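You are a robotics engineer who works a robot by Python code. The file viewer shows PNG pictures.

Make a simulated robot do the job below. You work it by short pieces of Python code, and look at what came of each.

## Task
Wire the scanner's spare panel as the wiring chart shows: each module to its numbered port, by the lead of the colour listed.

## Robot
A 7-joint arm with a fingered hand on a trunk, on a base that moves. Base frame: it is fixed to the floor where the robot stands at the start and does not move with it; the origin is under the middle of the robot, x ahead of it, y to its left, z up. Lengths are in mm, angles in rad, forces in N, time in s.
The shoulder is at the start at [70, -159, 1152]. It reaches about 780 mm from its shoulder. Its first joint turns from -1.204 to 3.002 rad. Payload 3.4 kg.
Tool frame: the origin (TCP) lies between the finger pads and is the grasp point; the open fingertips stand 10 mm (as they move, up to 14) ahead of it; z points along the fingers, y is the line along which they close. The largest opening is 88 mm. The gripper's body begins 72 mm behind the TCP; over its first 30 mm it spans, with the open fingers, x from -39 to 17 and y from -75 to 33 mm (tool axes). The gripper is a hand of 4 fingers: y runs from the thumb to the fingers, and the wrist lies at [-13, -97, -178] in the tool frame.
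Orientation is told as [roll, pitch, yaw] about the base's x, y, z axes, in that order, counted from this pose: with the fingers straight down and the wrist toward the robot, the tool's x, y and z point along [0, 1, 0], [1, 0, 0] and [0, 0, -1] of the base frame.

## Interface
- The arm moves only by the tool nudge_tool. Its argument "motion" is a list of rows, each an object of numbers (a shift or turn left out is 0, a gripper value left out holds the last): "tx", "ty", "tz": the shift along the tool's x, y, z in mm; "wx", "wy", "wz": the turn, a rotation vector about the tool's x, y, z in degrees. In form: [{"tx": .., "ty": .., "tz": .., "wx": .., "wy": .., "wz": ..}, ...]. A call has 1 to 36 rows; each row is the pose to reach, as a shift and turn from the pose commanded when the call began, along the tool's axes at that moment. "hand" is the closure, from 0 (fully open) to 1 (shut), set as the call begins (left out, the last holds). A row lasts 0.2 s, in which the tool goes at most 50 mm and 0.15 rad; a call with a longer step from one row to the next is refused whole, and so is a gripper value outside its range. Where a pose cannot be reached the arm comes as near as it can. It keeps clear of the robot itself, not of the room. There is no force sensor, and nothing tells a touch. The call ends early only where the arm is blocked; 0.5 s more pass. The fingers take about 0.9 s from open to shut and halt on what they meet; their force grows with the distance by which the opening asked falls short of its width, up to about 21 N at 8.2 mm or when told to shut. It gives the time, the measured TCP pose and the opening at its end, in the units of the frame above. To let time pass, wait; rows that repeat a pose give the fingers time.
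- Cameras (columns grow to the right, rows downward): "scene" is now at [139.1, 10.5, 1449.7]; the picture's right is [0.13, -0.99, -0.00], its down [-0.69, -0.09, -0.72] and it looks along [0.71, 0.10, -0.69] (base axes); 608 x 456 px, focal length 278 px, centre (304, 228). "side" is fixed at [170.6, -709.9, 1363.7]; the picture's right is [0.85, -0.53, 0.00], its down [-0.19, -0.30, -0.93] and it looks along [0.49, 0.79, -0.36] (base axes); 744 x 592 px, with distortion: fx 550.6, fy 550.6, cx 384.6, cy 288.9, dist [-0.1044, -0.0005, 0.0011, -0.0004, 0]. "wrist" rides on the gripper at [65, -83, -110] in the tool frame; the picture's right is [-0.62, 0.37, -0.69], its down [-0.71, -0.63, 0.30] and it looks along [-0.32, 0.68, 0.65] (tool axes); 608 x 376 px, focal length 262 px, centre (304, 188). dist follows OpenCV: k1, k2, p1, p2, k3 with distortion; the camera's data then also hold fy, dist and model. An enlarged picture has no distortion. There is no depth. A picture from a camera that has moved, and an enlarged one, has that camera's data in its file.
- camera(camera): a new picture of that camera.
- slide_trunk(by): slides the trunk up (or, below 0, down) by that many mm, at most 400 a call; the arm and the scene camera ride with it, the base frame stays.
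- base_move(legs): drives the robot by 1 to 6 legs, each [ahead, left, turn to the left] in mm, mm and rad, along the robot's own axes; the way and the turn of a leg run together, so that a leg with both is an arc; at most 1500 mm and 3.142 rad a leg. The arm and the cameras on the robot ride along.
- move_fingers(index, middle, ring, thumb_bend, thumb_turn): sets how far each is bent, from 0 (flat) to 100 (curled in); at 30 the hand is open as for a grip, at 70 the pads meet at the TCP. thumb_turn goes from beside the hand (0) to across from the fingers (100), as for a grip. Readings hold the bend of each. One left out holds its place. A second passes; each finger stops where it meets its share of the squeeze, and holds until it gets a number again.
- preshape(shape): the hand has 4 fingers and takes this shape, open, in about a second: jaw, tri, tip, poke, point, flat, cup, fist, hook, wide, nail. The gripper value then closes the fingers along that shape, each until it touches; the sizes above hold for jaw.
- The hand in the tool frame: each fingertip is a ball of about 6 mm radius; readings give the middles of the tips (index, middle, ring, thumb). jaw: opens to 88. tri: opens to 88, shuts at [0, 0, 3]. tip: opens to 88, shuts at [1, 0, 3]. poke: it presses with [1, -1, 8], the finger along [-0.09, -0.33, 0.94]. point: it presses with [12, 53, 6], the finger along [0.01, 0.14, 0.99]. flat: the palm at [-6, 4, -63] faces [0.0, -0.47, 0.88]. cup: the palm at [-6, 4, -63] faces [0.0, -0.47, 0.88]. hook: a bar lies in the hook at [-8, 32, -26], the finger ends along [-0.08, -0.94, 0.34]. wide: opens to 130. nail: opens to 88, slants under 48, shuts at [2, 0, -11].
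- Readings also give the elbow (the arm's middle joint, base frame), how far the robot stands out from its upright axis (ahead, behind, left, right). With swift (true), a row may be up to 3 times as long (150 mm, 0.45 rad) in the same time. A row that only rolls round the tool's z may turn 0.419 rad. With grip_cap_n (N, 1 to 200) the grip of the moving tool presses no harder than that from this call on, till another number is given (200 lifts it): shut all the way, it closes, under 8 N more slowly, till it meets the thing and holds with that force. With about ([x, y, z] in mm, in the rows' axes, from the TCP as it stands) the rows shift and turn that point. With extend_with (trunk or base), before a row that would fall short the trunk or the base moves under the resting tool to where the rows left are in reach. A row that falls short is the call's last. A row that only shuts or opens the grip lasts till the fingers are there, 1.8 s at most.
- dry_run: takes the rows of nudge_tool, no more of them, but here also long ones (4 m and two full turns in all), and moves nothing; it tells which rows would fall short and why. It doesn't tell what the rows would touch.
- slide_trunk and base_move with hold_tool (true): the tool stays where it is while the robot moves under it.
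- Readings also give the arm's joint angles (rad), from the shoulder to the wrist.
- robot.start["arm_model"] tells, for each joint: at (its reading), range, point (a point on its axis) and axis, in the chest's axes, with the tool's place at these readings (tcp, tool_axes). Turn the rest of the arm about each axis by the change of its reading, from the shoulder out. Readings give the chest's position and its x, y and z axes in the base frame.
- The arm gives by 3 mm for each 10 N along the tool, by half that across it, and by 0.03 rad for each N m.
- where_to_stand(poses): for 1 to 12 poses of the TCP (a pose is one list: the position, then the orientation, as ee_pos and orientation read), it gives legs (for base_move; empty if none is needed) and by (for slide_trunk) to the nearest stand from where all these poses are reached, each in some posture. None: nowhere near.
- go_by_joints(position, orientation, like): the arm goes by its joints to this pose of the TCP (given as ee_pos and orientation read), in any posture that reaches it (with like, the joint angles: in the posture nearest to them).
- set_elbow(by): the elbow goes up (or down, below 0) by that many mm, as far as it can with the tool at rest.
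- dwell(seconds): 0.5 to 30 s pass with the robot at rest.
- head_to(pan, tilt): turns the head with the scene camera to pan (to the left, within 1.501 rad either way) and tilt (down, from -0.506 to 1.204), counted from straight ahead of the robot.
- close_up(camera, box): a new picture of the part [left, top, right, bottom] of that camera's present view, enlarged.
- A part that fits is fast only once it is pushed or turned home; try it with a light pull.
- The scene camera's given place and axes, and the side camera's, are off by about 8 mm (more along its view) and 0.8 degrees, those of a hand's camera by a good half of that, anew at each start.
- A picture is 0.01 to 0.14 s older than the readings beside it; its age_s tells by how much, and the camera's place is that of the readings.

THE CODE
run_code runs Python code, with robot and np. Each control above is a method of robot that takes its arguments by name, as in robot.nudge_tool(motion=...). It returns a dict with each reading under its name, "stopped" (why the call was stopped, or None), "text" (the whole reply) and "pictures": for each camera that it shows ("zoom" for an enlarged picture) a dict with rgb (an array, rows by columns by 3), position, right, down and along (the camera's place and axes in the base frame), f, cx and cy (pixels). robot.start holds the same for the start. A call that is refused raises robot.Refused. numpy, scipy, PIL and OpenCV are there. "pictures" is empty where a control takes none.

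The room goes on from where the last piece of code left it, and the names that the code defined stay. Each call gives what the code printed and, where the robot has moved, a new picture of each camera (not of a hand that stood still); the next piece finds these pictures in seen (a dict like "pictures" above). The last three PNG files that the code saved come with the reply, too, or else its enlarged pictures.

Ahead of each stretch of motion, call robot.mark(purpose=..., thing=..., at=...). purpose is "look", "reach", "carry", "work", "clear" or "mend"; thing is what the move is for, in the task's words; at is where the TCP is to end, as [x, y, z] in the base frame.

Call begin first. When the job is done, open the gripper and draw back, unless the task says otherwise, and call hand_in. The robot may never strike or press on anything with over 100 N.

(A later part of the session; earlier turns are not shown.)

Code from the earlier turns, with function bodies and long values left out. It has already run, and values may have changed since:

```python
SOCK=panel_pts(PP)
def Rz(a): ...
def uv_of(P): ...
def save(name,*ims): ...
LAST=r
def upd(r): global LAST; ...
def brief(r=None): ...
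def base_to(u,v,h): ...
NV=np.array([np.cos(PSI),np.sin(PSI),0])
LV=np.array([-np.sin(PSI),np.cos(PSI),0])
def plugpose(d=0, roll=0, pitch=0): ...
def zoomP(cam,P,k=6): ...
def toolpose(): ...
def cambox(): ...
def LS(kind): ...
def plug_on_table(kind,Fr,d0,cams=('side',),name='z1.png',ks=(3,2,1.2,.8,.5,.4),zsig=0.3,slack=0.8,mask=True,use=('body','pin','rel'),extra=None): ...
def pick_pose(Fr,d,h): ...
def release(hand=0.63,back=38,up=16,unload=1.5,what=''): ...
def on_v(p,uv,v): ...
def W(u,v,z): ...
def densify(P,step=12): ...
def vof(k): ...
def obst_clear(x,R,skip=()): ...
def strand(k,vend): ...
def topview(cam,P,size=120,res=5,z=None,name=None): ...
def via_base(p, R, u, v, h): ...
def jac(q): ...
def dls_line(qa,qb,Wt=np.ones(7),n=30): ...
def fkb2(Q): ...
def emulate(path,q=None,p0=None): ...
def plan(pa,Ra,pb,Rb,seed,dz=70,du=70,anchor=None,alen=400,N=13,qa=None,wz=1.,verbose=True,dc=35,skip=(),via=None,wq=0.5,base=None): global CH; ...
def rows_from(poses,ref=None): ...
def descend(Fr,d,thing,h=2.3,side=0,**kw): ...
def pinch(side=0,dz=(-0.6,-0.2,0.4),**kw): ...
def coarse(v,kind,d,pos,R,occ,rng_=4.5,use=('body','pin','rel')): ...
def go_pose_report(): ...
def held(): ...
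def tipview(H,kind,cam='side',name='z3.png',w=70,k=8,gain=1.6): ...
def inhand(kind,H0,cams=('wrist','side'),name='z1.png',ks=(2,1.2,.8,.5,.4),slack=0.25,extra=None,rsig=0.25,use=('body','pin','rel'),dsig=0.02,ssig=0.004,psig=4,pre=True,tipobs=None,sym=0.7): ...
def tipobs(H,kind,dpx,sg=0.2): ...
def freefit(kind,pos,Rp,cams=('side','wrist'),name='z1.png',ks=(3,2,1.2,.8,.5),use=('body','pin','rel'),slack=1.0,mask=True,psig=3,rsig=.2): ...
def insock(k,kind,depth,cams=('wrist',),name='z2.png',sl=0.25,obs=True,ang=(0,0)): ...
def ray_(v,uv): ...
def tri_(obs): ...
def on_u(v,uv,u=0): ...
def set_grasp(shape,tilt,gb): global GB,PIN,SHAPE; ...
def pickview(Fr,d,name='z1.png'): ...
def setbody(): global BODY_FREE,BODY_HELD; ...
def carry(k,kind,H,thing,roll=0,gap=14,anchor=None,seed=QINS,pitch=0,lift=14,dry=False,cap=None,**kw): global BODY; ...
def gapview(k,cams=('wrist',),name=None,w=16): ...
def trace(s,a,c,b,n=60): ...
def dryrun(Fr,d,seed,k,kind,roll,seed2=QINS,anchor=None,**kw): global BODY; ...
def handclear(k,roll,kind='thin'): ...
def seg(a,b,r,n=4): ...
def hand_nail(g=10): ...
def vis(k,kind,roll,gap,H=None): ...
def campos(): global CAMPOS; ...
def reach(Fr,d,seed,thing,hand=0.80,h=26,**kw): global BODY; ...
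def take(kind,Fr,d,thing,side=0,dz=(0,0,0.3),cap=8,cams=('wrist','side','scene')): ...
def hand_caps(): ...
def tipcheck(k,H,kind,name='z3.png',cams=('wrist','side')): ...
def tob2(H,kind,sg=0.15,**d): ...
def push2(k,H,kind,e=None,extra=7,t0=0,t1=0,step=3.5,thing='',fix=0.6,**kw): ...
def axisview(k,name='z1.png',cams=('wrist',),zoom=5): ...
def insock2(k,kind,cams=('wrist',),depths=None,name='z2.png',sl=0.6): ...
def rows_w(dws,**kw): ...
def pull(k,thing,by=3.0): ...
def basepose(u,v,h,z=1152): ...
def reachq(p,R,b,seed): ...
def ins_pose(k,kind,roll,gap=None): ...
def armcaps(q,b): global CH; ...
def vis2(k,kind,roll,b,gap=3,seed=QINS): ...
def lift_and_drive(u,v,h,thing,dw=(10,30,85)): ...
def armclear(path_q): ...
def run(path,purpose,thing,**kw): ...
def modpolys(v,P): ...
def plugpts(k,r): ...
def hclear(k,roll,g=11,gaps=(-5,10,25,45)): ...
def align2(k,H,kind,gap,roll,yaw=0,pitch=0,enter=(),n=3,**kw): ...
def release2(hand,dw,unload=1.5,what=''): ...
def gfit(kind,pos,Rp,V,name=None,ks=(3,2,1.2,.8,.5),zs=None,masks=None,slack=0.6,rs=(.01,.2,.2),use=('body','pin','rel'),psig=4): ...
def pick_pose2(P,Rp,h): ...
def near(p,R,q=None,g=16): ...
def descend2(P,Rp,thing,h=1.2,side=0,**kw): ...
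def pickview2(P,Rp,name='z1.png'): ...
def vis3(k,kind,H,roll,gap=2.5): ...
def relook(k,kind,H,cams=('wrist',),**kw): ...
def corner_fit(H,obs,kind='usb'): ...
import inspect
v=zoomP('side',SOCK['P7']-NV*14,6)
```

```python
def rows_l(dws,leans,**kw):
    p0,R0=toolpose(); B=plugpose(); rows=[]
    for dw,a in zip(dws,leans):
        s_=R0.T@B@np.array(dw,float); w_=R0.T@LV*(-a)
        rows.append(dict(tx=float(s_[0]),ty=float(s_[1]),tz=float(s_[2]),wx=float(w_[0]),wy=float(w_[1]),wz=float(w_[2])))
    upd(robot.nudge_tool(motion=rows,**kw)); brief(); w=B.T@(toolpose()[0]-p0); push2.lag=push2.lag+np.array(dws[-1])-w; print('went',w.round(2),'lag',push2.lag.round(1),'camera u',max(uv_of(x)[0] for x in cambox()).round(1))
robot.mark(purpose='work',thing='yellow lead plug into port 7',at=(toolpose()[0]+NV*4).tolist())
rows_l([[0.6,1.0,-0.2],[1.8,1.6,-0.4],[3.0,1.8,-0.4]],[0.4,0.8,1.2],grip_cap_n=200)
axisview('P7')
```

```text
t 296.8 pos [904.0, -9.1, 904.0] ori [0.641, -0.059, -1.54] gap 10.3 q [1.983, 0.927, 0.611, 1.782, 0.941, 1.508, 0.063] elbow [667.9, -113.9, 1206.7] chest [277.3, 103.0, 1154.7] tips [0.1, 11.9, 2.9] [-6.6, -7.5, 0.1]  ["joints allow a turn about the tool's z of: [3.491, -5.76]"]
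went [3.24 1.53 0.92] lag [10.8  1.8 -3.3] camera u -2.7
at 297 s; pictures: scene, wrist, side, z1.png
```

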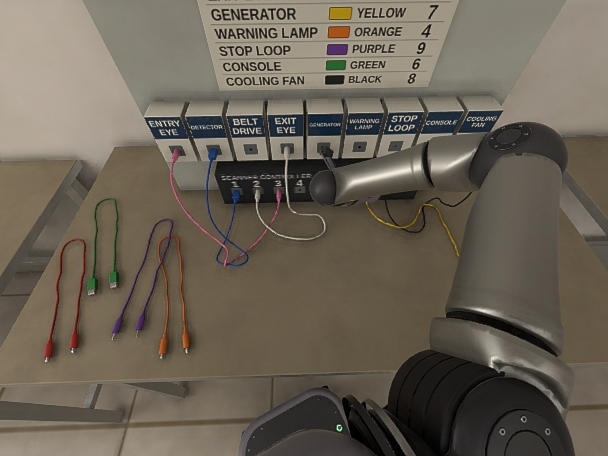

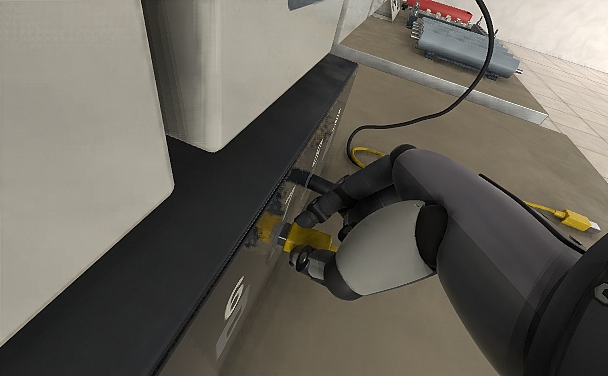

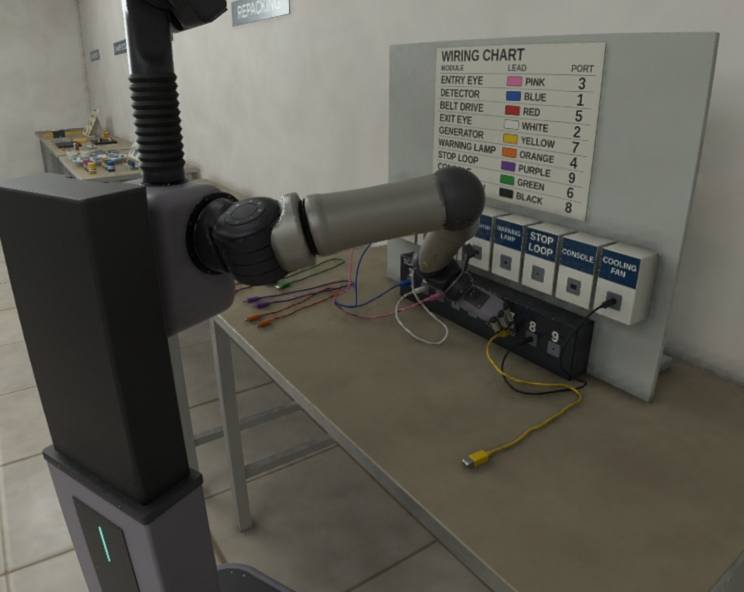

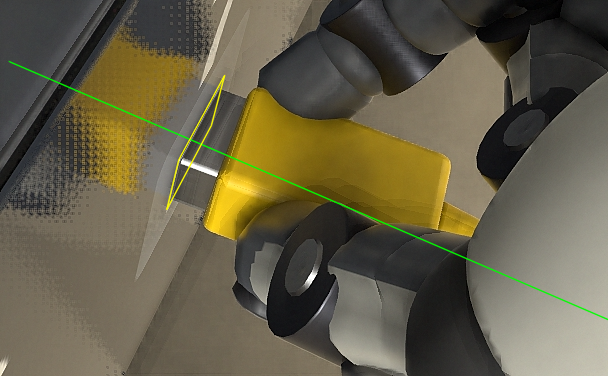

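```python
p,R=toolpose(); B=plugpose()
print(B.T@(p+R@[1,0,3]-SOCK['P7']), (B.T@R).round(3))
print(ins_pose('P7','usb',0,0))
```

```text
[-8.672  0.812  4.319] [[ 0.802 -0.032  0.596]
 [ 0.01  -0.998 -0.068]
 [ 0.597  0.06  -0.8  ]]
(array([883.836, -11.986, 903.612]), array([[ 0.742,  0.063,  0.668],
       [ 0.047, -0.998,  0.042],
       [ 0.669,  0.   , -0.743]]))
at 297 s; pictures: none, as the robot has not moved
```

```python
B=plugpose(); p,R=toolpose(); pin=B.T@(p+R@[1,0,3]-SOCK['P7'])
tgt=np.array([-39.5,-0.5,0.6]); 
robot.mark(purpose='mend',thing='yellow lead plug in port 7: new grip behind its shoulder',at=(p+B@(tgt-pin)).tolist())
lag=push2.lag.copy(); rows_w([-lag*.5,-lag*1.05])
p,R=toolpose(); pin=B.T@(p+R@[1,0,3]-SOCK['P7']); print('pin',pin.round(1))
dw=tgt-(pin+push2.lag*[0.6,0.3,0.3]); print(dw)
rows_w([[-0.3,0,0],[-1,0,0],dw*[.4,.5,.3],dw*[.8,1,.8],dw],hand=0.75)
p,R=toolpose(); pin=B.T@(p+R@[1,0,3]-SOCK['P7']); print('pin',pin.round(1)); push2.lag=np.zeros(3)
axisview('P7',zoom=3.5,cams=('wrist','side'))
```

```text
t 297.8 pos [903.0, -10.1, 905.2] ori [0.646, -0.057, -1.542] gap 10.2 q [2.002, 0.944, 0.6, 1.822, 0.925, 1.525, 0.084] elbow [668.8, -116.5, 1209.5] chest [281.7, 103.1, 1154.6] tips [0.1, 11.9, 2.9] [-3.9, -8.5, 0.8]  ["joints allow a turn about the tool's z of: [3.491, -5.76]"]
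went [-2.12 -2.46  1.45] lag [ 1.6  2.4 -1.3] camera u -5.8
pin [-10.8  -1.6   5.8]
[-29.67    0.437  -4.802]
t 300.1 pos [874.5, -11.0, 901.2] ori [0.651, -0.059, -1.539] gap 23.0 q [2.009, 0.991, 0.597, 1.944, 0.887, 1.592, 0.148] elbow [661.6, -127.7, 1200.8] chest [282.1, 103.7, 1153.7] tips [-0.5, 17.7, 2.3] [-1.2, -17.9, 2.1]  ["joints allow a turn about the tool's z of: [3.491, -5.411]"]
went [-27.84   1.89  -6.39] lag [-0.2  0.9  0.3] camera u -34.0
pin [-38.6   0.2  -0.6]
at 300 s; pictures: scene, wrist, side, z1.png
```

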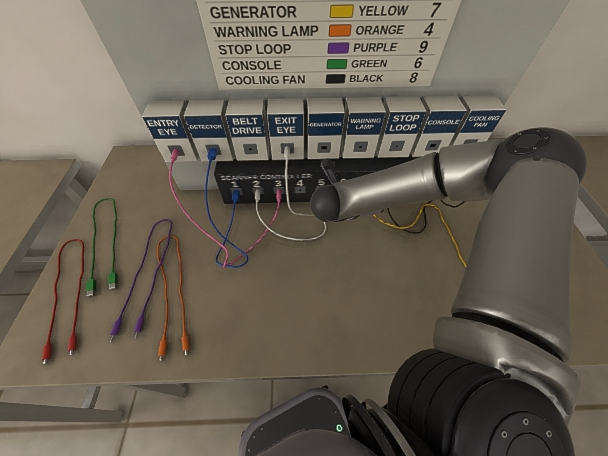

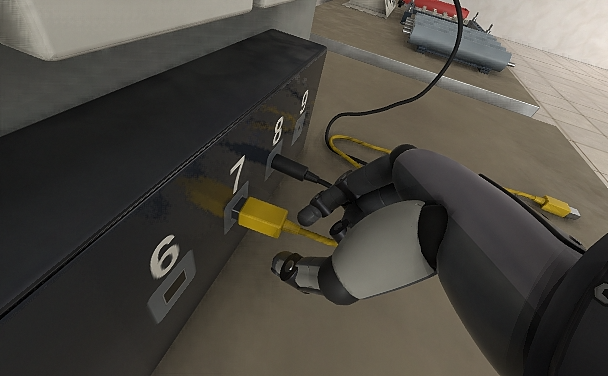

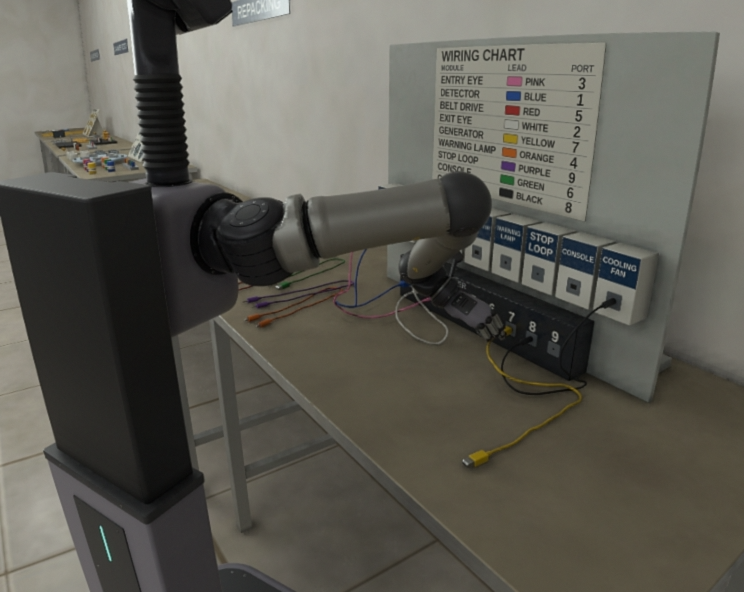

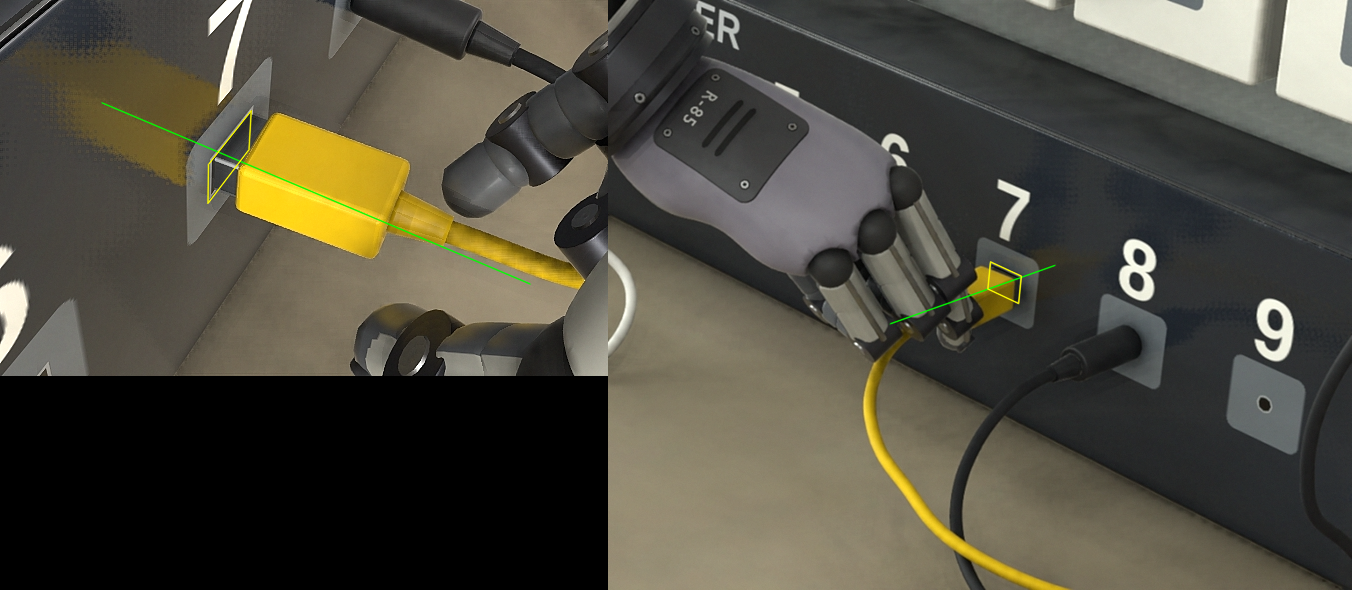

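```python
H=insock('P7','usb',8.5,obs=True,sl=0.7,cams=('wrist','side'))
print('pinch in plug',(H[1].T@(np.array([1,0,3.])-H[0])).round(1))
```

```text
wrist300.1 saw ['P6', 'P7', 'P9']
insock P7 depth 9.08 gap 3.85 pitch up,yaw left [2.2 4.8] slack [ 0.07 -0.02  0.18 -0.08] rms 0.44 130 index,thumb in plug [-38.4 -12.8   1.5] [-35.1  22.5  -1. ]
pinch in plug [-34.8   4.6   0.7]
at 300 s; pictures: z2.png
```

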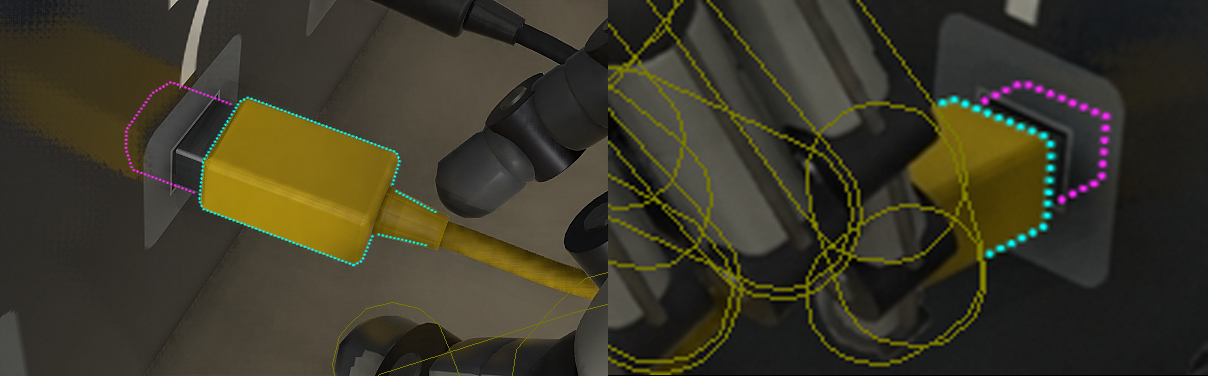

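```python
p,R=toolpose(); pin=B.T@(p+R@[1,0,3]-SOCK['P7']); print('pin',pin.round(1))
robot.mark(purpose='work',thing='yellow lead plug into port 7',at=(p+NV*7).tolist())
y=-pin[1]*0.8; z=0.3-pin[2]; push2.lag=np.zeros(3)
rows_w([[0,y,z],[0,y,z],[0.5,y,z],[4,y,z],[8,y,z],[12,y,z],[16,y,z]],hand=1.0,grip_cap_n=200)
p,R=toolpose(); pin=B.T@(p+R@[1,0,3]-SOCK['P7']); print('pin',pin.round(1))
axisview('P7',zoom=4)
```

```text
pin [-38.9   1.2  -0.8]
t 302.2 pos [882.5, -11.9, 903.6] ori [0.644, -0.058, -1.545] gap 4.9 q [2.004, 0.976, 0.604, 1.888, 0.908, 1.567, 0.113] elbow [665.9, -122.0, 1202.5] chest [277.1, 103.9, 1154.0] tips [1.8, 9.1, 3.0] [-2.2, -2.6, 1.0]  ["joints allow a turn about the tool's z of: [3.491, -5.585]"]
went [ 9.52 -2.56  3.11] lag [ 6.5  1.6 -2. ] camera u -23.1
pin [-29.3  -1.4   2.2]
at 302 s; pictures: scene, wrist, side, z1.png
```

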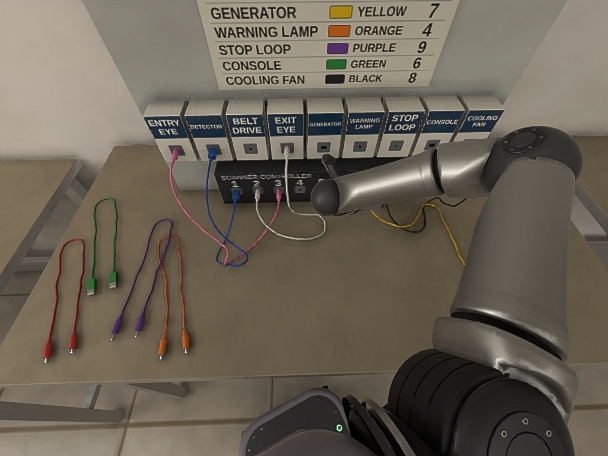

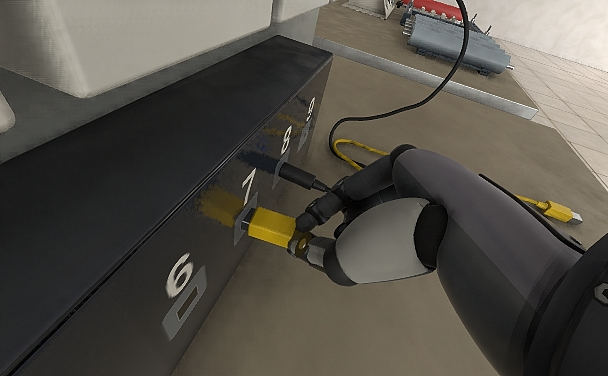

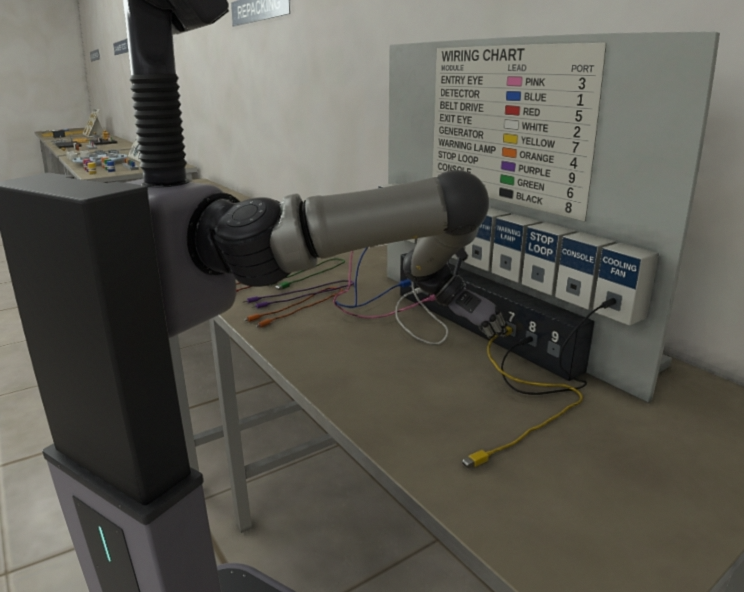

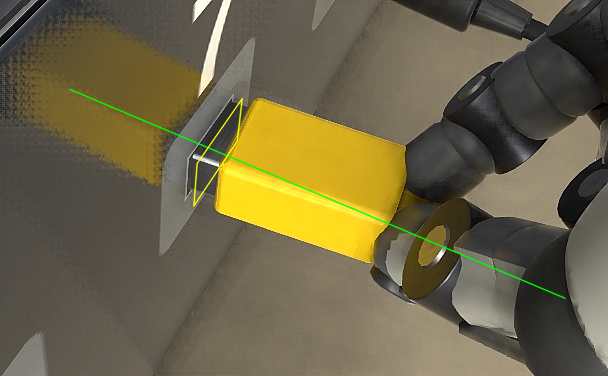

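```python
H=insock('P7','usb',8.8,obs=True,sl=0.7,cams=('wrist','side'))
p,R=toolpose(); pin=B.T@(p+R@[1,0,3]-SOCK['P7']); print('pin',pin.round(1))
axisview('P7',zoom=4)
```

```text
wrist302.2 saw ['P6', 'P7', 'P9']
insock P7 depth 9.45 gap 3.48 pitch up,yaw left [1.  6.1] slack [ 0.17 -0.17  0.26  0.05] rms 0.37 99 index,thumb in plug [-27.8  -7.3   3.4] [-30.5   4.9   2. ]
pin [-30.7  -1.6   1.8]
at 302 s; pictures: z2.png, z1.png
```

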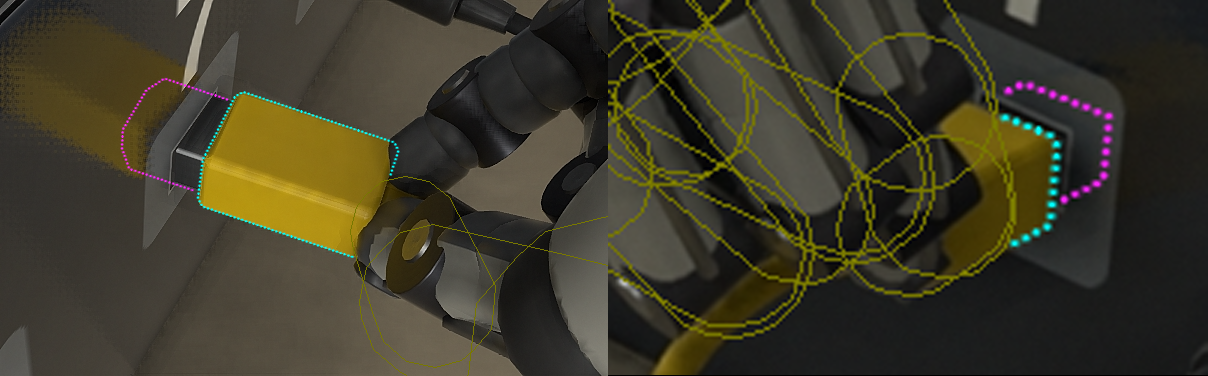

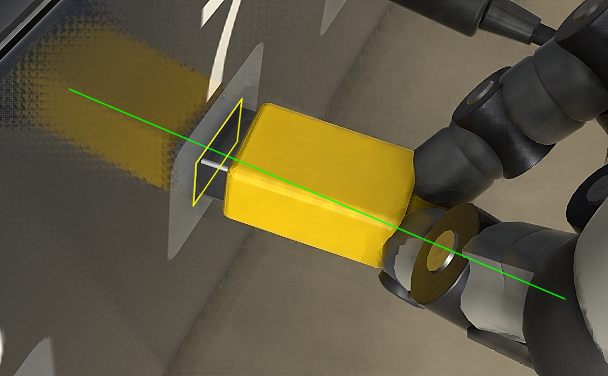

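```python
robot.mark(purpose='work',thing='yellow lead plug into port 7',at=(p+NV*4+LV*3.5).tolist())
rows_w([[-0.5,2.2,-0.3],[0,4.2,-0.6],[2,4.6,-0.8],[4,4.6,-0.8]],grip_cap_n=200)
H=insock('P7','usb',11,obs=True,sl=0.7,cams=('wrist','side'))
axisview('P7',zoom=4)
```

```text
t 303.7 pos [884.7, -6.8, 901.4] ori [0.645, -0.062, -1.545] gap 6.0 q [1.991, 0.956, 0.613, 1.869, 0.92, 1.564, 0.115] elbow [666.8, -117.3, 1203.6] chest [276.7, 103.6, 1154.0] tips [-0.5, 11.6, 2.4] [-2.2, -2.8, 1.8]  ["joints allow a turn about the tool's z of: [3.491, -5.585]"]
went [ 2.85  3.86 -0.42] lag [ 7.6  2.4 -2.3] camera u -21.8
wrist303.7 saw ['P6', 'P7', 'P9']
insock P7 depth 12.78 gap 0.15 pitch up,yaw left [2.9 2.4] slack [ 0.03  0.03  0.15 -0.09] rms 0.45 104 index,thumb in plug [-30.  -8.   3.] [-30.6   6.4   1.6]
at 304 s; pictures: scene, wrist, side, z2.png, z1.png
```

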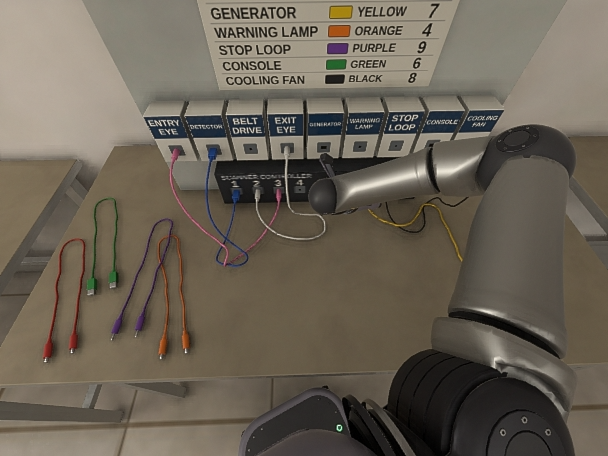

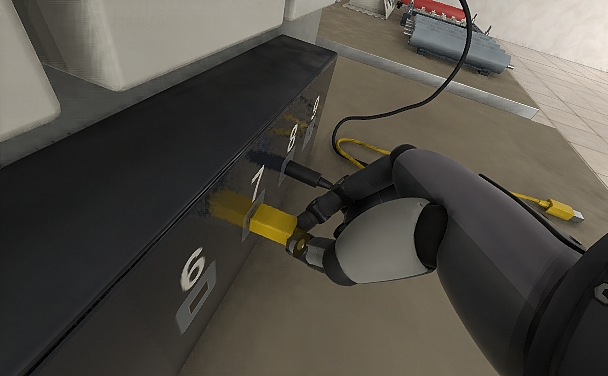

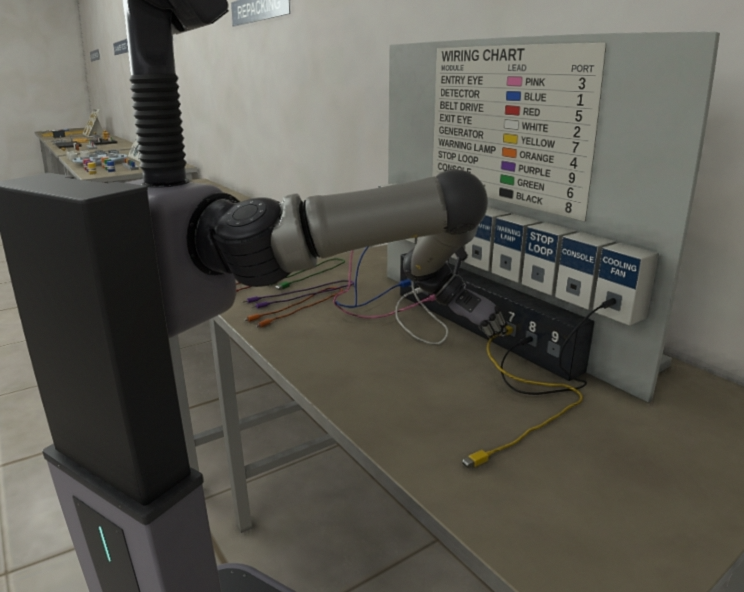

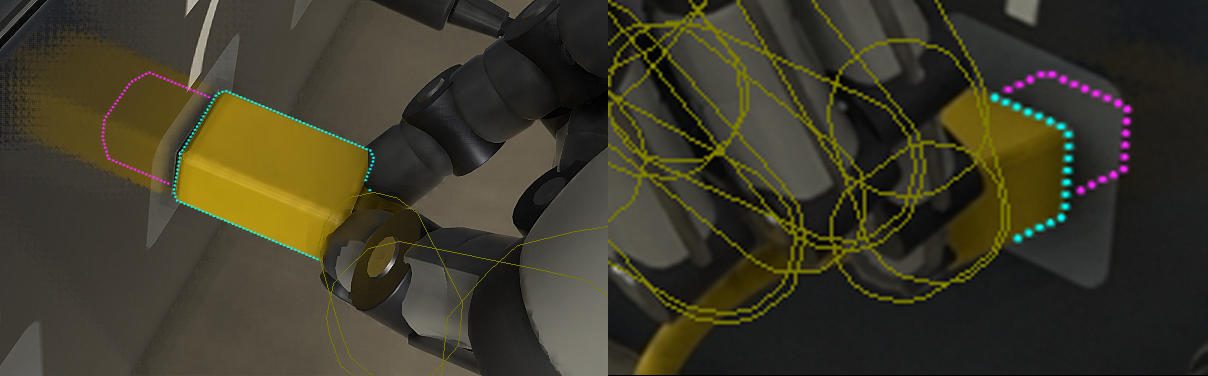

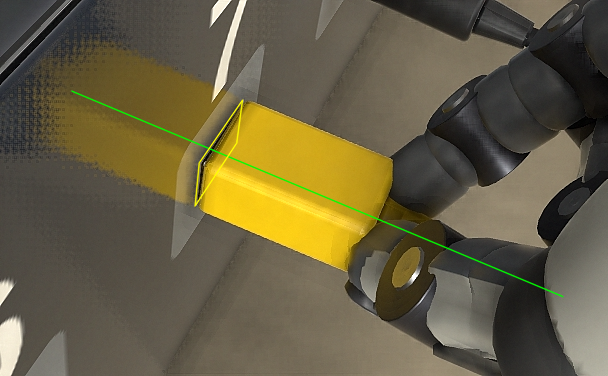

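```python
pull('P7','yellow lead plug in port 7',by=3.5)
H=insock('P7','usb',12.7,obs=True,sl=0.7,cams=('wrist','side'),name='z1.png')
```

```text
t 305.0 pos [880.0, -8.1, 904.8] ori [0.65, -0.06, -1.544] gap 4.2 q [2.009, 0.976, 0.602, 1.908, 0.902, 1.578, 0.129] elbow [665.5, -128.6, 1205.0] chest [281.2, 104.1, 1151.6] tips [3.5, 9.4, 3.6] [0.9, -4.2, 1.9]  ["joints allow a turn about the tool's z of: [3.491, -5.411]"]
went [-2.8  -0.65  1.28] lag [-0.7  1.4 -2. ] camera u -25.7
wrist305.0 saw ['P6', 'P9']
insock P7 depth 12.81 gap 0.12 pitch up,yaw left [2.  1.1] slack [-0.17  0.1   0.08 -0.23] rms 0.40 114 index,thumb in plug [-28.1  -7.2   5.1] [-30.5   6.5   4.1]
at 305 s; pictures: scene, wrist, side, z2.png, z1.png
```

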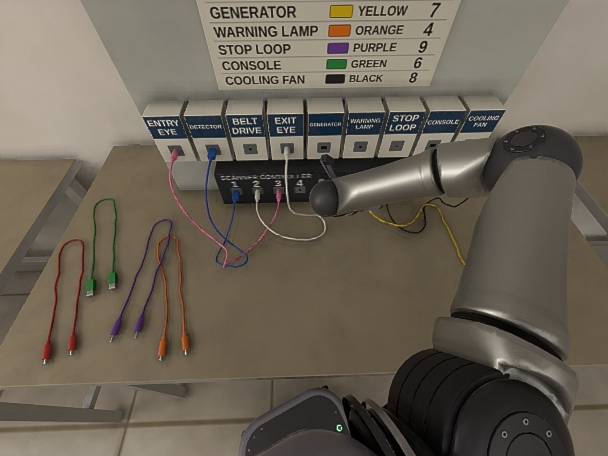

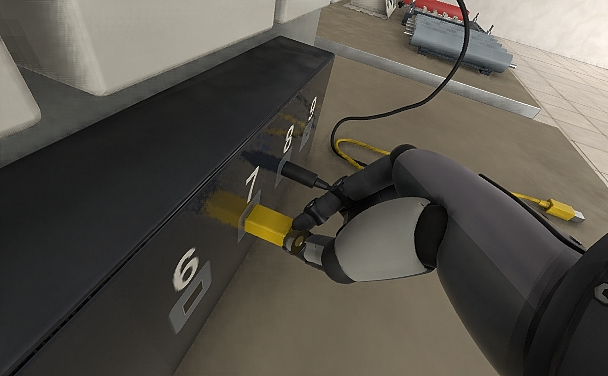

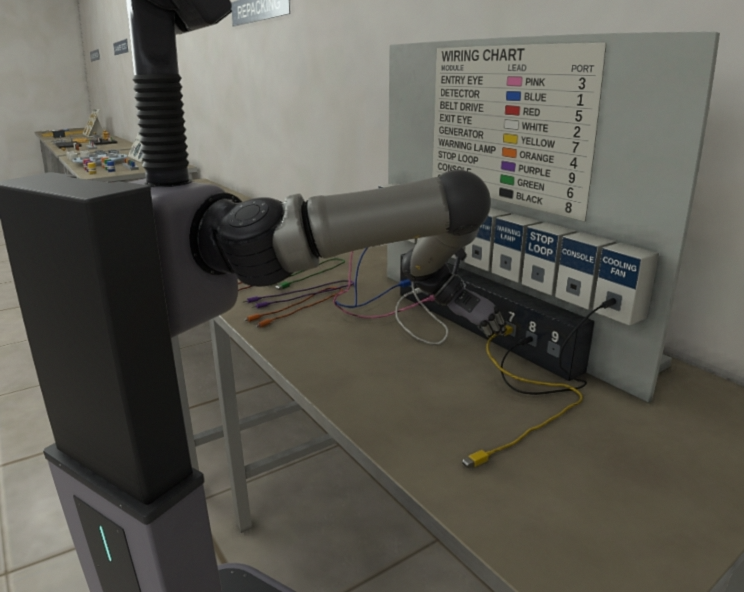

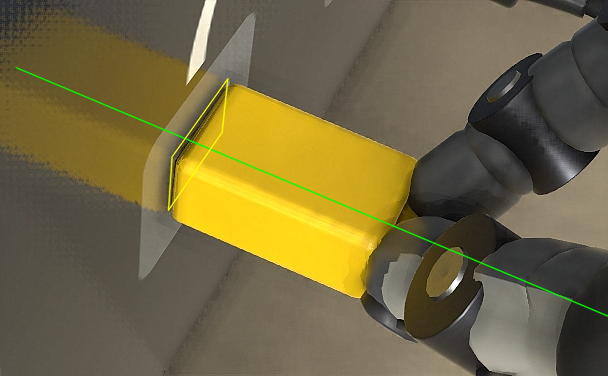

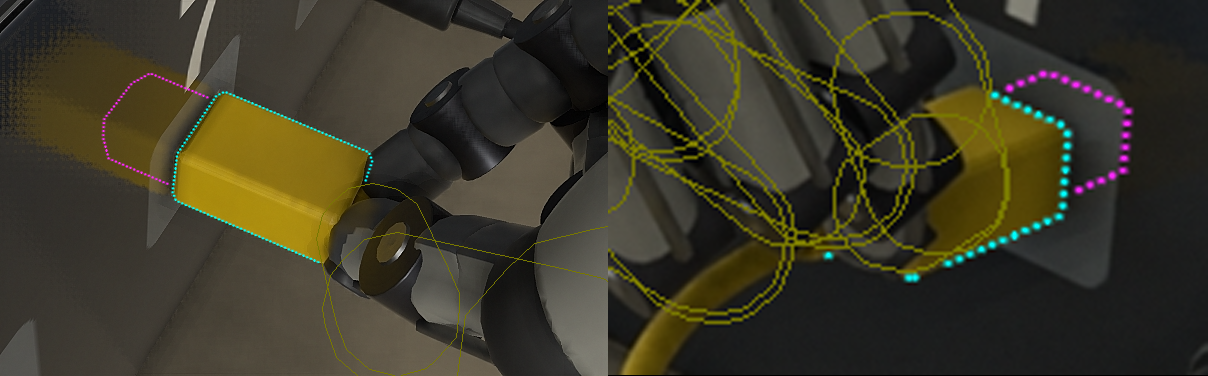

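```python
release(hand=0.74,back=40,up=30,unload=0.5,what='yellow lead plug in port 7')
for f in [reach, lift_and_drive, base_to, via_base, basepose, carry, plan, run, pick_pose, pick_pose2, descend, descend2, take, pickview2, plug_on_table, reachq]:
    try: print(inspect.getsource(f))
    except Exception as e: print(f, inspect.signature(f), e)
```

```text
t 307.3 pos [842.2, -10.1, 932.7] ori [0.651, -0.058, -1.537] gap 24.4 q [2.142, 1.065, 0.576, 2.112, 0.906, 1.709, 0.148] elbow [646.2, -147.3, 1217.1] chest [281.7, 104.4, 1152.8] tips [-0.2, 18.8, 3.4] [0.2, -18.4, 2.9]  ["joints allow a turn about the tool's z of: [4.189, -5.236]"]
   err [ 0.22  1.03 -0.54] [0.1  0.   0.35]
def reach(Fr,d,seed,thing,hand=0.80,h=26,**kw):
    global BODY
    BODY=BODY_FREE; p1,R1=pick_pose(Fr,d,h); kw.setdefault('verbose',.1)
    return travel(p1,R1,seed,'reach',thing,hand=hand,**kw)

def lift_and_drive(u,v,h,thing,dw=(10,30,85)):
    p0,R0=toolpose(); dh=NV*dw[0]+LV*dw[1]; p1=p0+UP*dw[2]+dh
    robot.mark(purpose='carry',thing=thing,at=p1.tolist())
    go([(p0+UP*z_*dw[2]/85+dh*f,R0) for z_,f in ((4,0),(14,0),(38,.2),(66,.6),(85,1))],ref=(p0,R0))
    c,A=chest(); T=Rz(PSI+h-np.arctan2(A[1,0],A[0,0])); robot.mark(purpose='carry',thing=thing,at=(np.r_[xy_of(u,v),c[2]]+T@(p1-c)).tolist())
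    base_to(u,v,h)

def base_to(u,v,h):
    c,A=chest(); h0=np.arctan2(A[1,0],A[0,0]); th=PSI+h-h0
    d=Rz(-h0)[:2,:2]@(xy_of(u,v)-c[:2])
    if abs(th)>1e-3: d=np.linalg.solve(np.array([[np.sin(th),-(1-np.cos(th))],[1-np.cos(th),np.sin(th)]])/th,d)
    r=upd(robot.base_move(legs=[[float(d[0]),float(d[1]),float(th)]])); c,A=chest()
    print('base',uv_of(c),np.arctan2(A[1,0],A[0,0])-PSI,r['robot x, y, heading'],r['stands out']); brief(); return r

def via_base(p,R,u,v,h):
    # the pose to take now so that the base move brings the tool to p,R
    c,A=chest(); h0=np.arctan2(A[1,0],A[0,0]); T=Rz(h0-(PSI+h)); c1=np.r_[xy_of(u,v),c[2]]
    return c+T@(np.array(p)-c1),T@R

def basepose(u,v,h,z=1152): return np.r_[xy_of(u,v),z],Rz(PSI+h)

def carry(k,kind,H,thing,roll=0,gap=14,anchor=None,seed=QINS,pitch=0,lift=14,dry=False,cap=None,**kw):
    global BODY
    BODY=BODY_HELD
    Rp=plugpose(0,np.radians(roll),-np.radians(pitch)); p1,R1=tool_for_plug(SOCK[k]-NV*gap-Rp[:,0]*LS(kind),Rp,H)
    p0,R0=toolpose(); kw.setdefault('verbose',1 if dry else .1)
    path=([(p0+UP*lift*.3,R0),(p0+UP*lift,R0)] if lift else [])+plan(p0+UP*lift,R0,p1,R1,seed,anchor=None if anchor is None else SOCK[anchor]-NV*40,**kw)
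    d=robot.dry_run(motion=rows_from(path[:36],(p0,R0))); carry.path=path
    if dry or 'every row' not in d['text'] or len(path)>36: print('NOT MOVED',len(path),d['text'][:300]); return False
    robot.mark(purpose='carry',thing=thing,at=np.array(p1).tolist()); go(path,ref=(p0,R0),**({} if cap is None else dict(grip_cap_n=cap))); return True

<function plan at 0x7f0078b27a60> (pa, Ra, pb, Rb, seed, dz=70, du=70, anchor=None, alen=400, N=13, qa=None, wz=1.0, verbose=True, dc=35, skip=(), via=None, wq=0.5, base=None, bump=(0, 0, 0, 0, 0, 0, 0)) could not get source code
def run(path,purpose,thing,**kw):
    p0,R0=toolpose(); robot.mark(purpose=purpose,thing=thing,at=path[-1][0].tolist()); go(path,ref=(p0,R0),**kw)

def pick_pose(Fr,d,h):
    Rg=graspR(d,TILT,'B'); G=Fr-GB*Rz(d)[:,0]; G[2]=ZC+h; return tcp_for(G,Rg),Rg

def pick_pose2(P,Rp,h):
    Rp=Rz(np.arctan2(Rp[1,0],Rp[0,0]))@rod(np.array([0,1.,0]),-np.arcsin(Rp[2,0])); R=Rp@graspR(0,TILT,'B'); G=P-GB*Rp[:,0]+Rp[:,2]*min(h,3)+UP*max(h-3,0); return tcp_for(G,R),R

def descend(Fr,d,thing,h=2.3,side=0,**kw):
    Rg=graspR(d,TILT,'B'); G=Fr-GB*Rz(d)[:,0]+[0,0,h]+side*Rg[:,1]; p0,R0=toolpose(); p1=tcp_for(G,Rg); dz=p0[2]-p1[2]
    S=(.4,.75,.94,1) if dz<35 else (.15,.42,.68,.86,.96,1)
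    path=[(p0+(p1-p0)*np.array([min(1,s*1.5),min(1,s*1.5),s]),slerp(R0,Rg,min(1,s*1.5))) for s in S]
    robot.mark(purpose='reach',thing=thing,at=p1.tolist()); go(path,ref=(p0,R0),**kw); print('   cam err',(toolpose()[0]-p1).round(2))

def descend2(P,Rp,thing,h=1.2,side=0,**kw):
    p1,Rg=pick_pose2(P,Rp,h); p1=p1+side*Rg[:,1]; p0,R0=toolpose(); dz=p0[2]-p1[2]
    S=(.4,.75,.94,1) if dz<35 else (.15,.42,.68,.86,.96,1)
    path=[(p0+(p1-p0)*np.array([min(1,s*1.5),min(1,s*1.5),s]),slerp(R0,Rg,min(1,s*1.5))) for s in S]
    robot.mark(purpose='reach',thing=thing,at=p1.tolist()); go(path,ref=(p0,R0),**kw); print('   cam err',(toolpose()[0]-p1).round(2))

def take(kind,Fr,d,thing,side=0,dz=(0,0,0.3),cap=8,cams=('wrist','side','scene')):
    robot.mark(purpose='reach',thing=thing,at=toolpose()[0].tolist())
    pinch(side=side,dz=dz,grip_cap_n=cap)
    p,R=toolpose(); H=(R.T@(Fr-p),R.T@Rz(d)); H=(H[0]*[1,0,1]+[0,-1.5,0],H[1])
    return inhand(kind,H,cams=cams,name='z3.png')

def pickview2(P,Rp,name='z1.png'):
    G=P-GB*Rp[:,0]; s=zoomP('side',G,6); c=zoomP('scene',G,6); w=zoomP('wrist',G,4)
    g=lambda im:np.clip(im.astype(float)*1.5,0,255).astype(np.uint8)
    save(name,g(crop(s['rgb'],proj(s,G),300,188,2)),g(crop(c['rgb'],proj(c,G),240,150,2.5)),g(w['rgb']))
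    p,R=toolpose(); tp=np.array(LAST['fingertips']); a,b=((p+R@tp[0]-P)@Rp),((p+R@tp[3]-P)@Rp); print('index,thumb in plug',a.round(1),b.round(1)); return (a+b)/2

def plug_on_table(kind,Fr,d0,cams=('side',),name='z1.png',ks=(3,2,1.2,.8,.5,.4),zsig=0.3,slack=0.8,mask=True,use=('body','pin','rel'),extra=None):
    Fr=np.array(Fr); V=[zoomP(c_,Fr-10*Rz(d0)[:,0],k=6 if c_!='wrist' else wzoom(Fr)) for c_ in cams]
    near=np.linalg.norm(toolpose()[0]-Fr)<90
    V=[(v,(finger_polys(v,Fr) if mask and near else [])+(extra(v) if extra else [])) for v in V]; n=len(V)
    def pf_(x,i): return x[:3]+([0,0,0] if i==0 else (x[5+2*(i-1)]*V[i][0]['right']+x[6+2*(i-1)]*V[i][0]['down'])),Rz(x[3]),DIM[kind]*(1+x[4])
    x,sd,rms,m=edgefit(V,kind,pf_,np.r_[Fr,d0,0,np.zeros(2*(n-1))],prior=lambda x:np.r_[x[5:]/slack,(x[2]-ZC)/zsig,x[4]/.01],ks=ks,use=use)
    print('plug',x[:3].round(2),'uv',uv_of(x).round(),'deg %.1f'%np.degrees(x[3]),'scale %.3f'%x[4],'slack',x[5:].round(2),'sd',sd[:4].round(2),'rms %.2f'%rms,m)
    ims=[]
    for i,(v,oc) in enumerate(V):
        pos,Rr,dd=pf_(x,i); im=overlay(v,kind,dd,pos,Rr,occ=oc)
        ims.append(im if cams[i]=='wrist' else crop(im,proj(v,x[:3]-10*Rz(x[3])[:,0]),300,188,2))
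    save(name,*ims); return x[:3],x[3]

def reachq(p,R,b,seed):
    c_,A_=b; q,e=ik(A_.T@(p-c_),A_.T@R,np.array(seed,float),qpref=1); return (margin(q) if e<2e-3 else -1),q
at 307 s; pictures: scene, wrist, side
```

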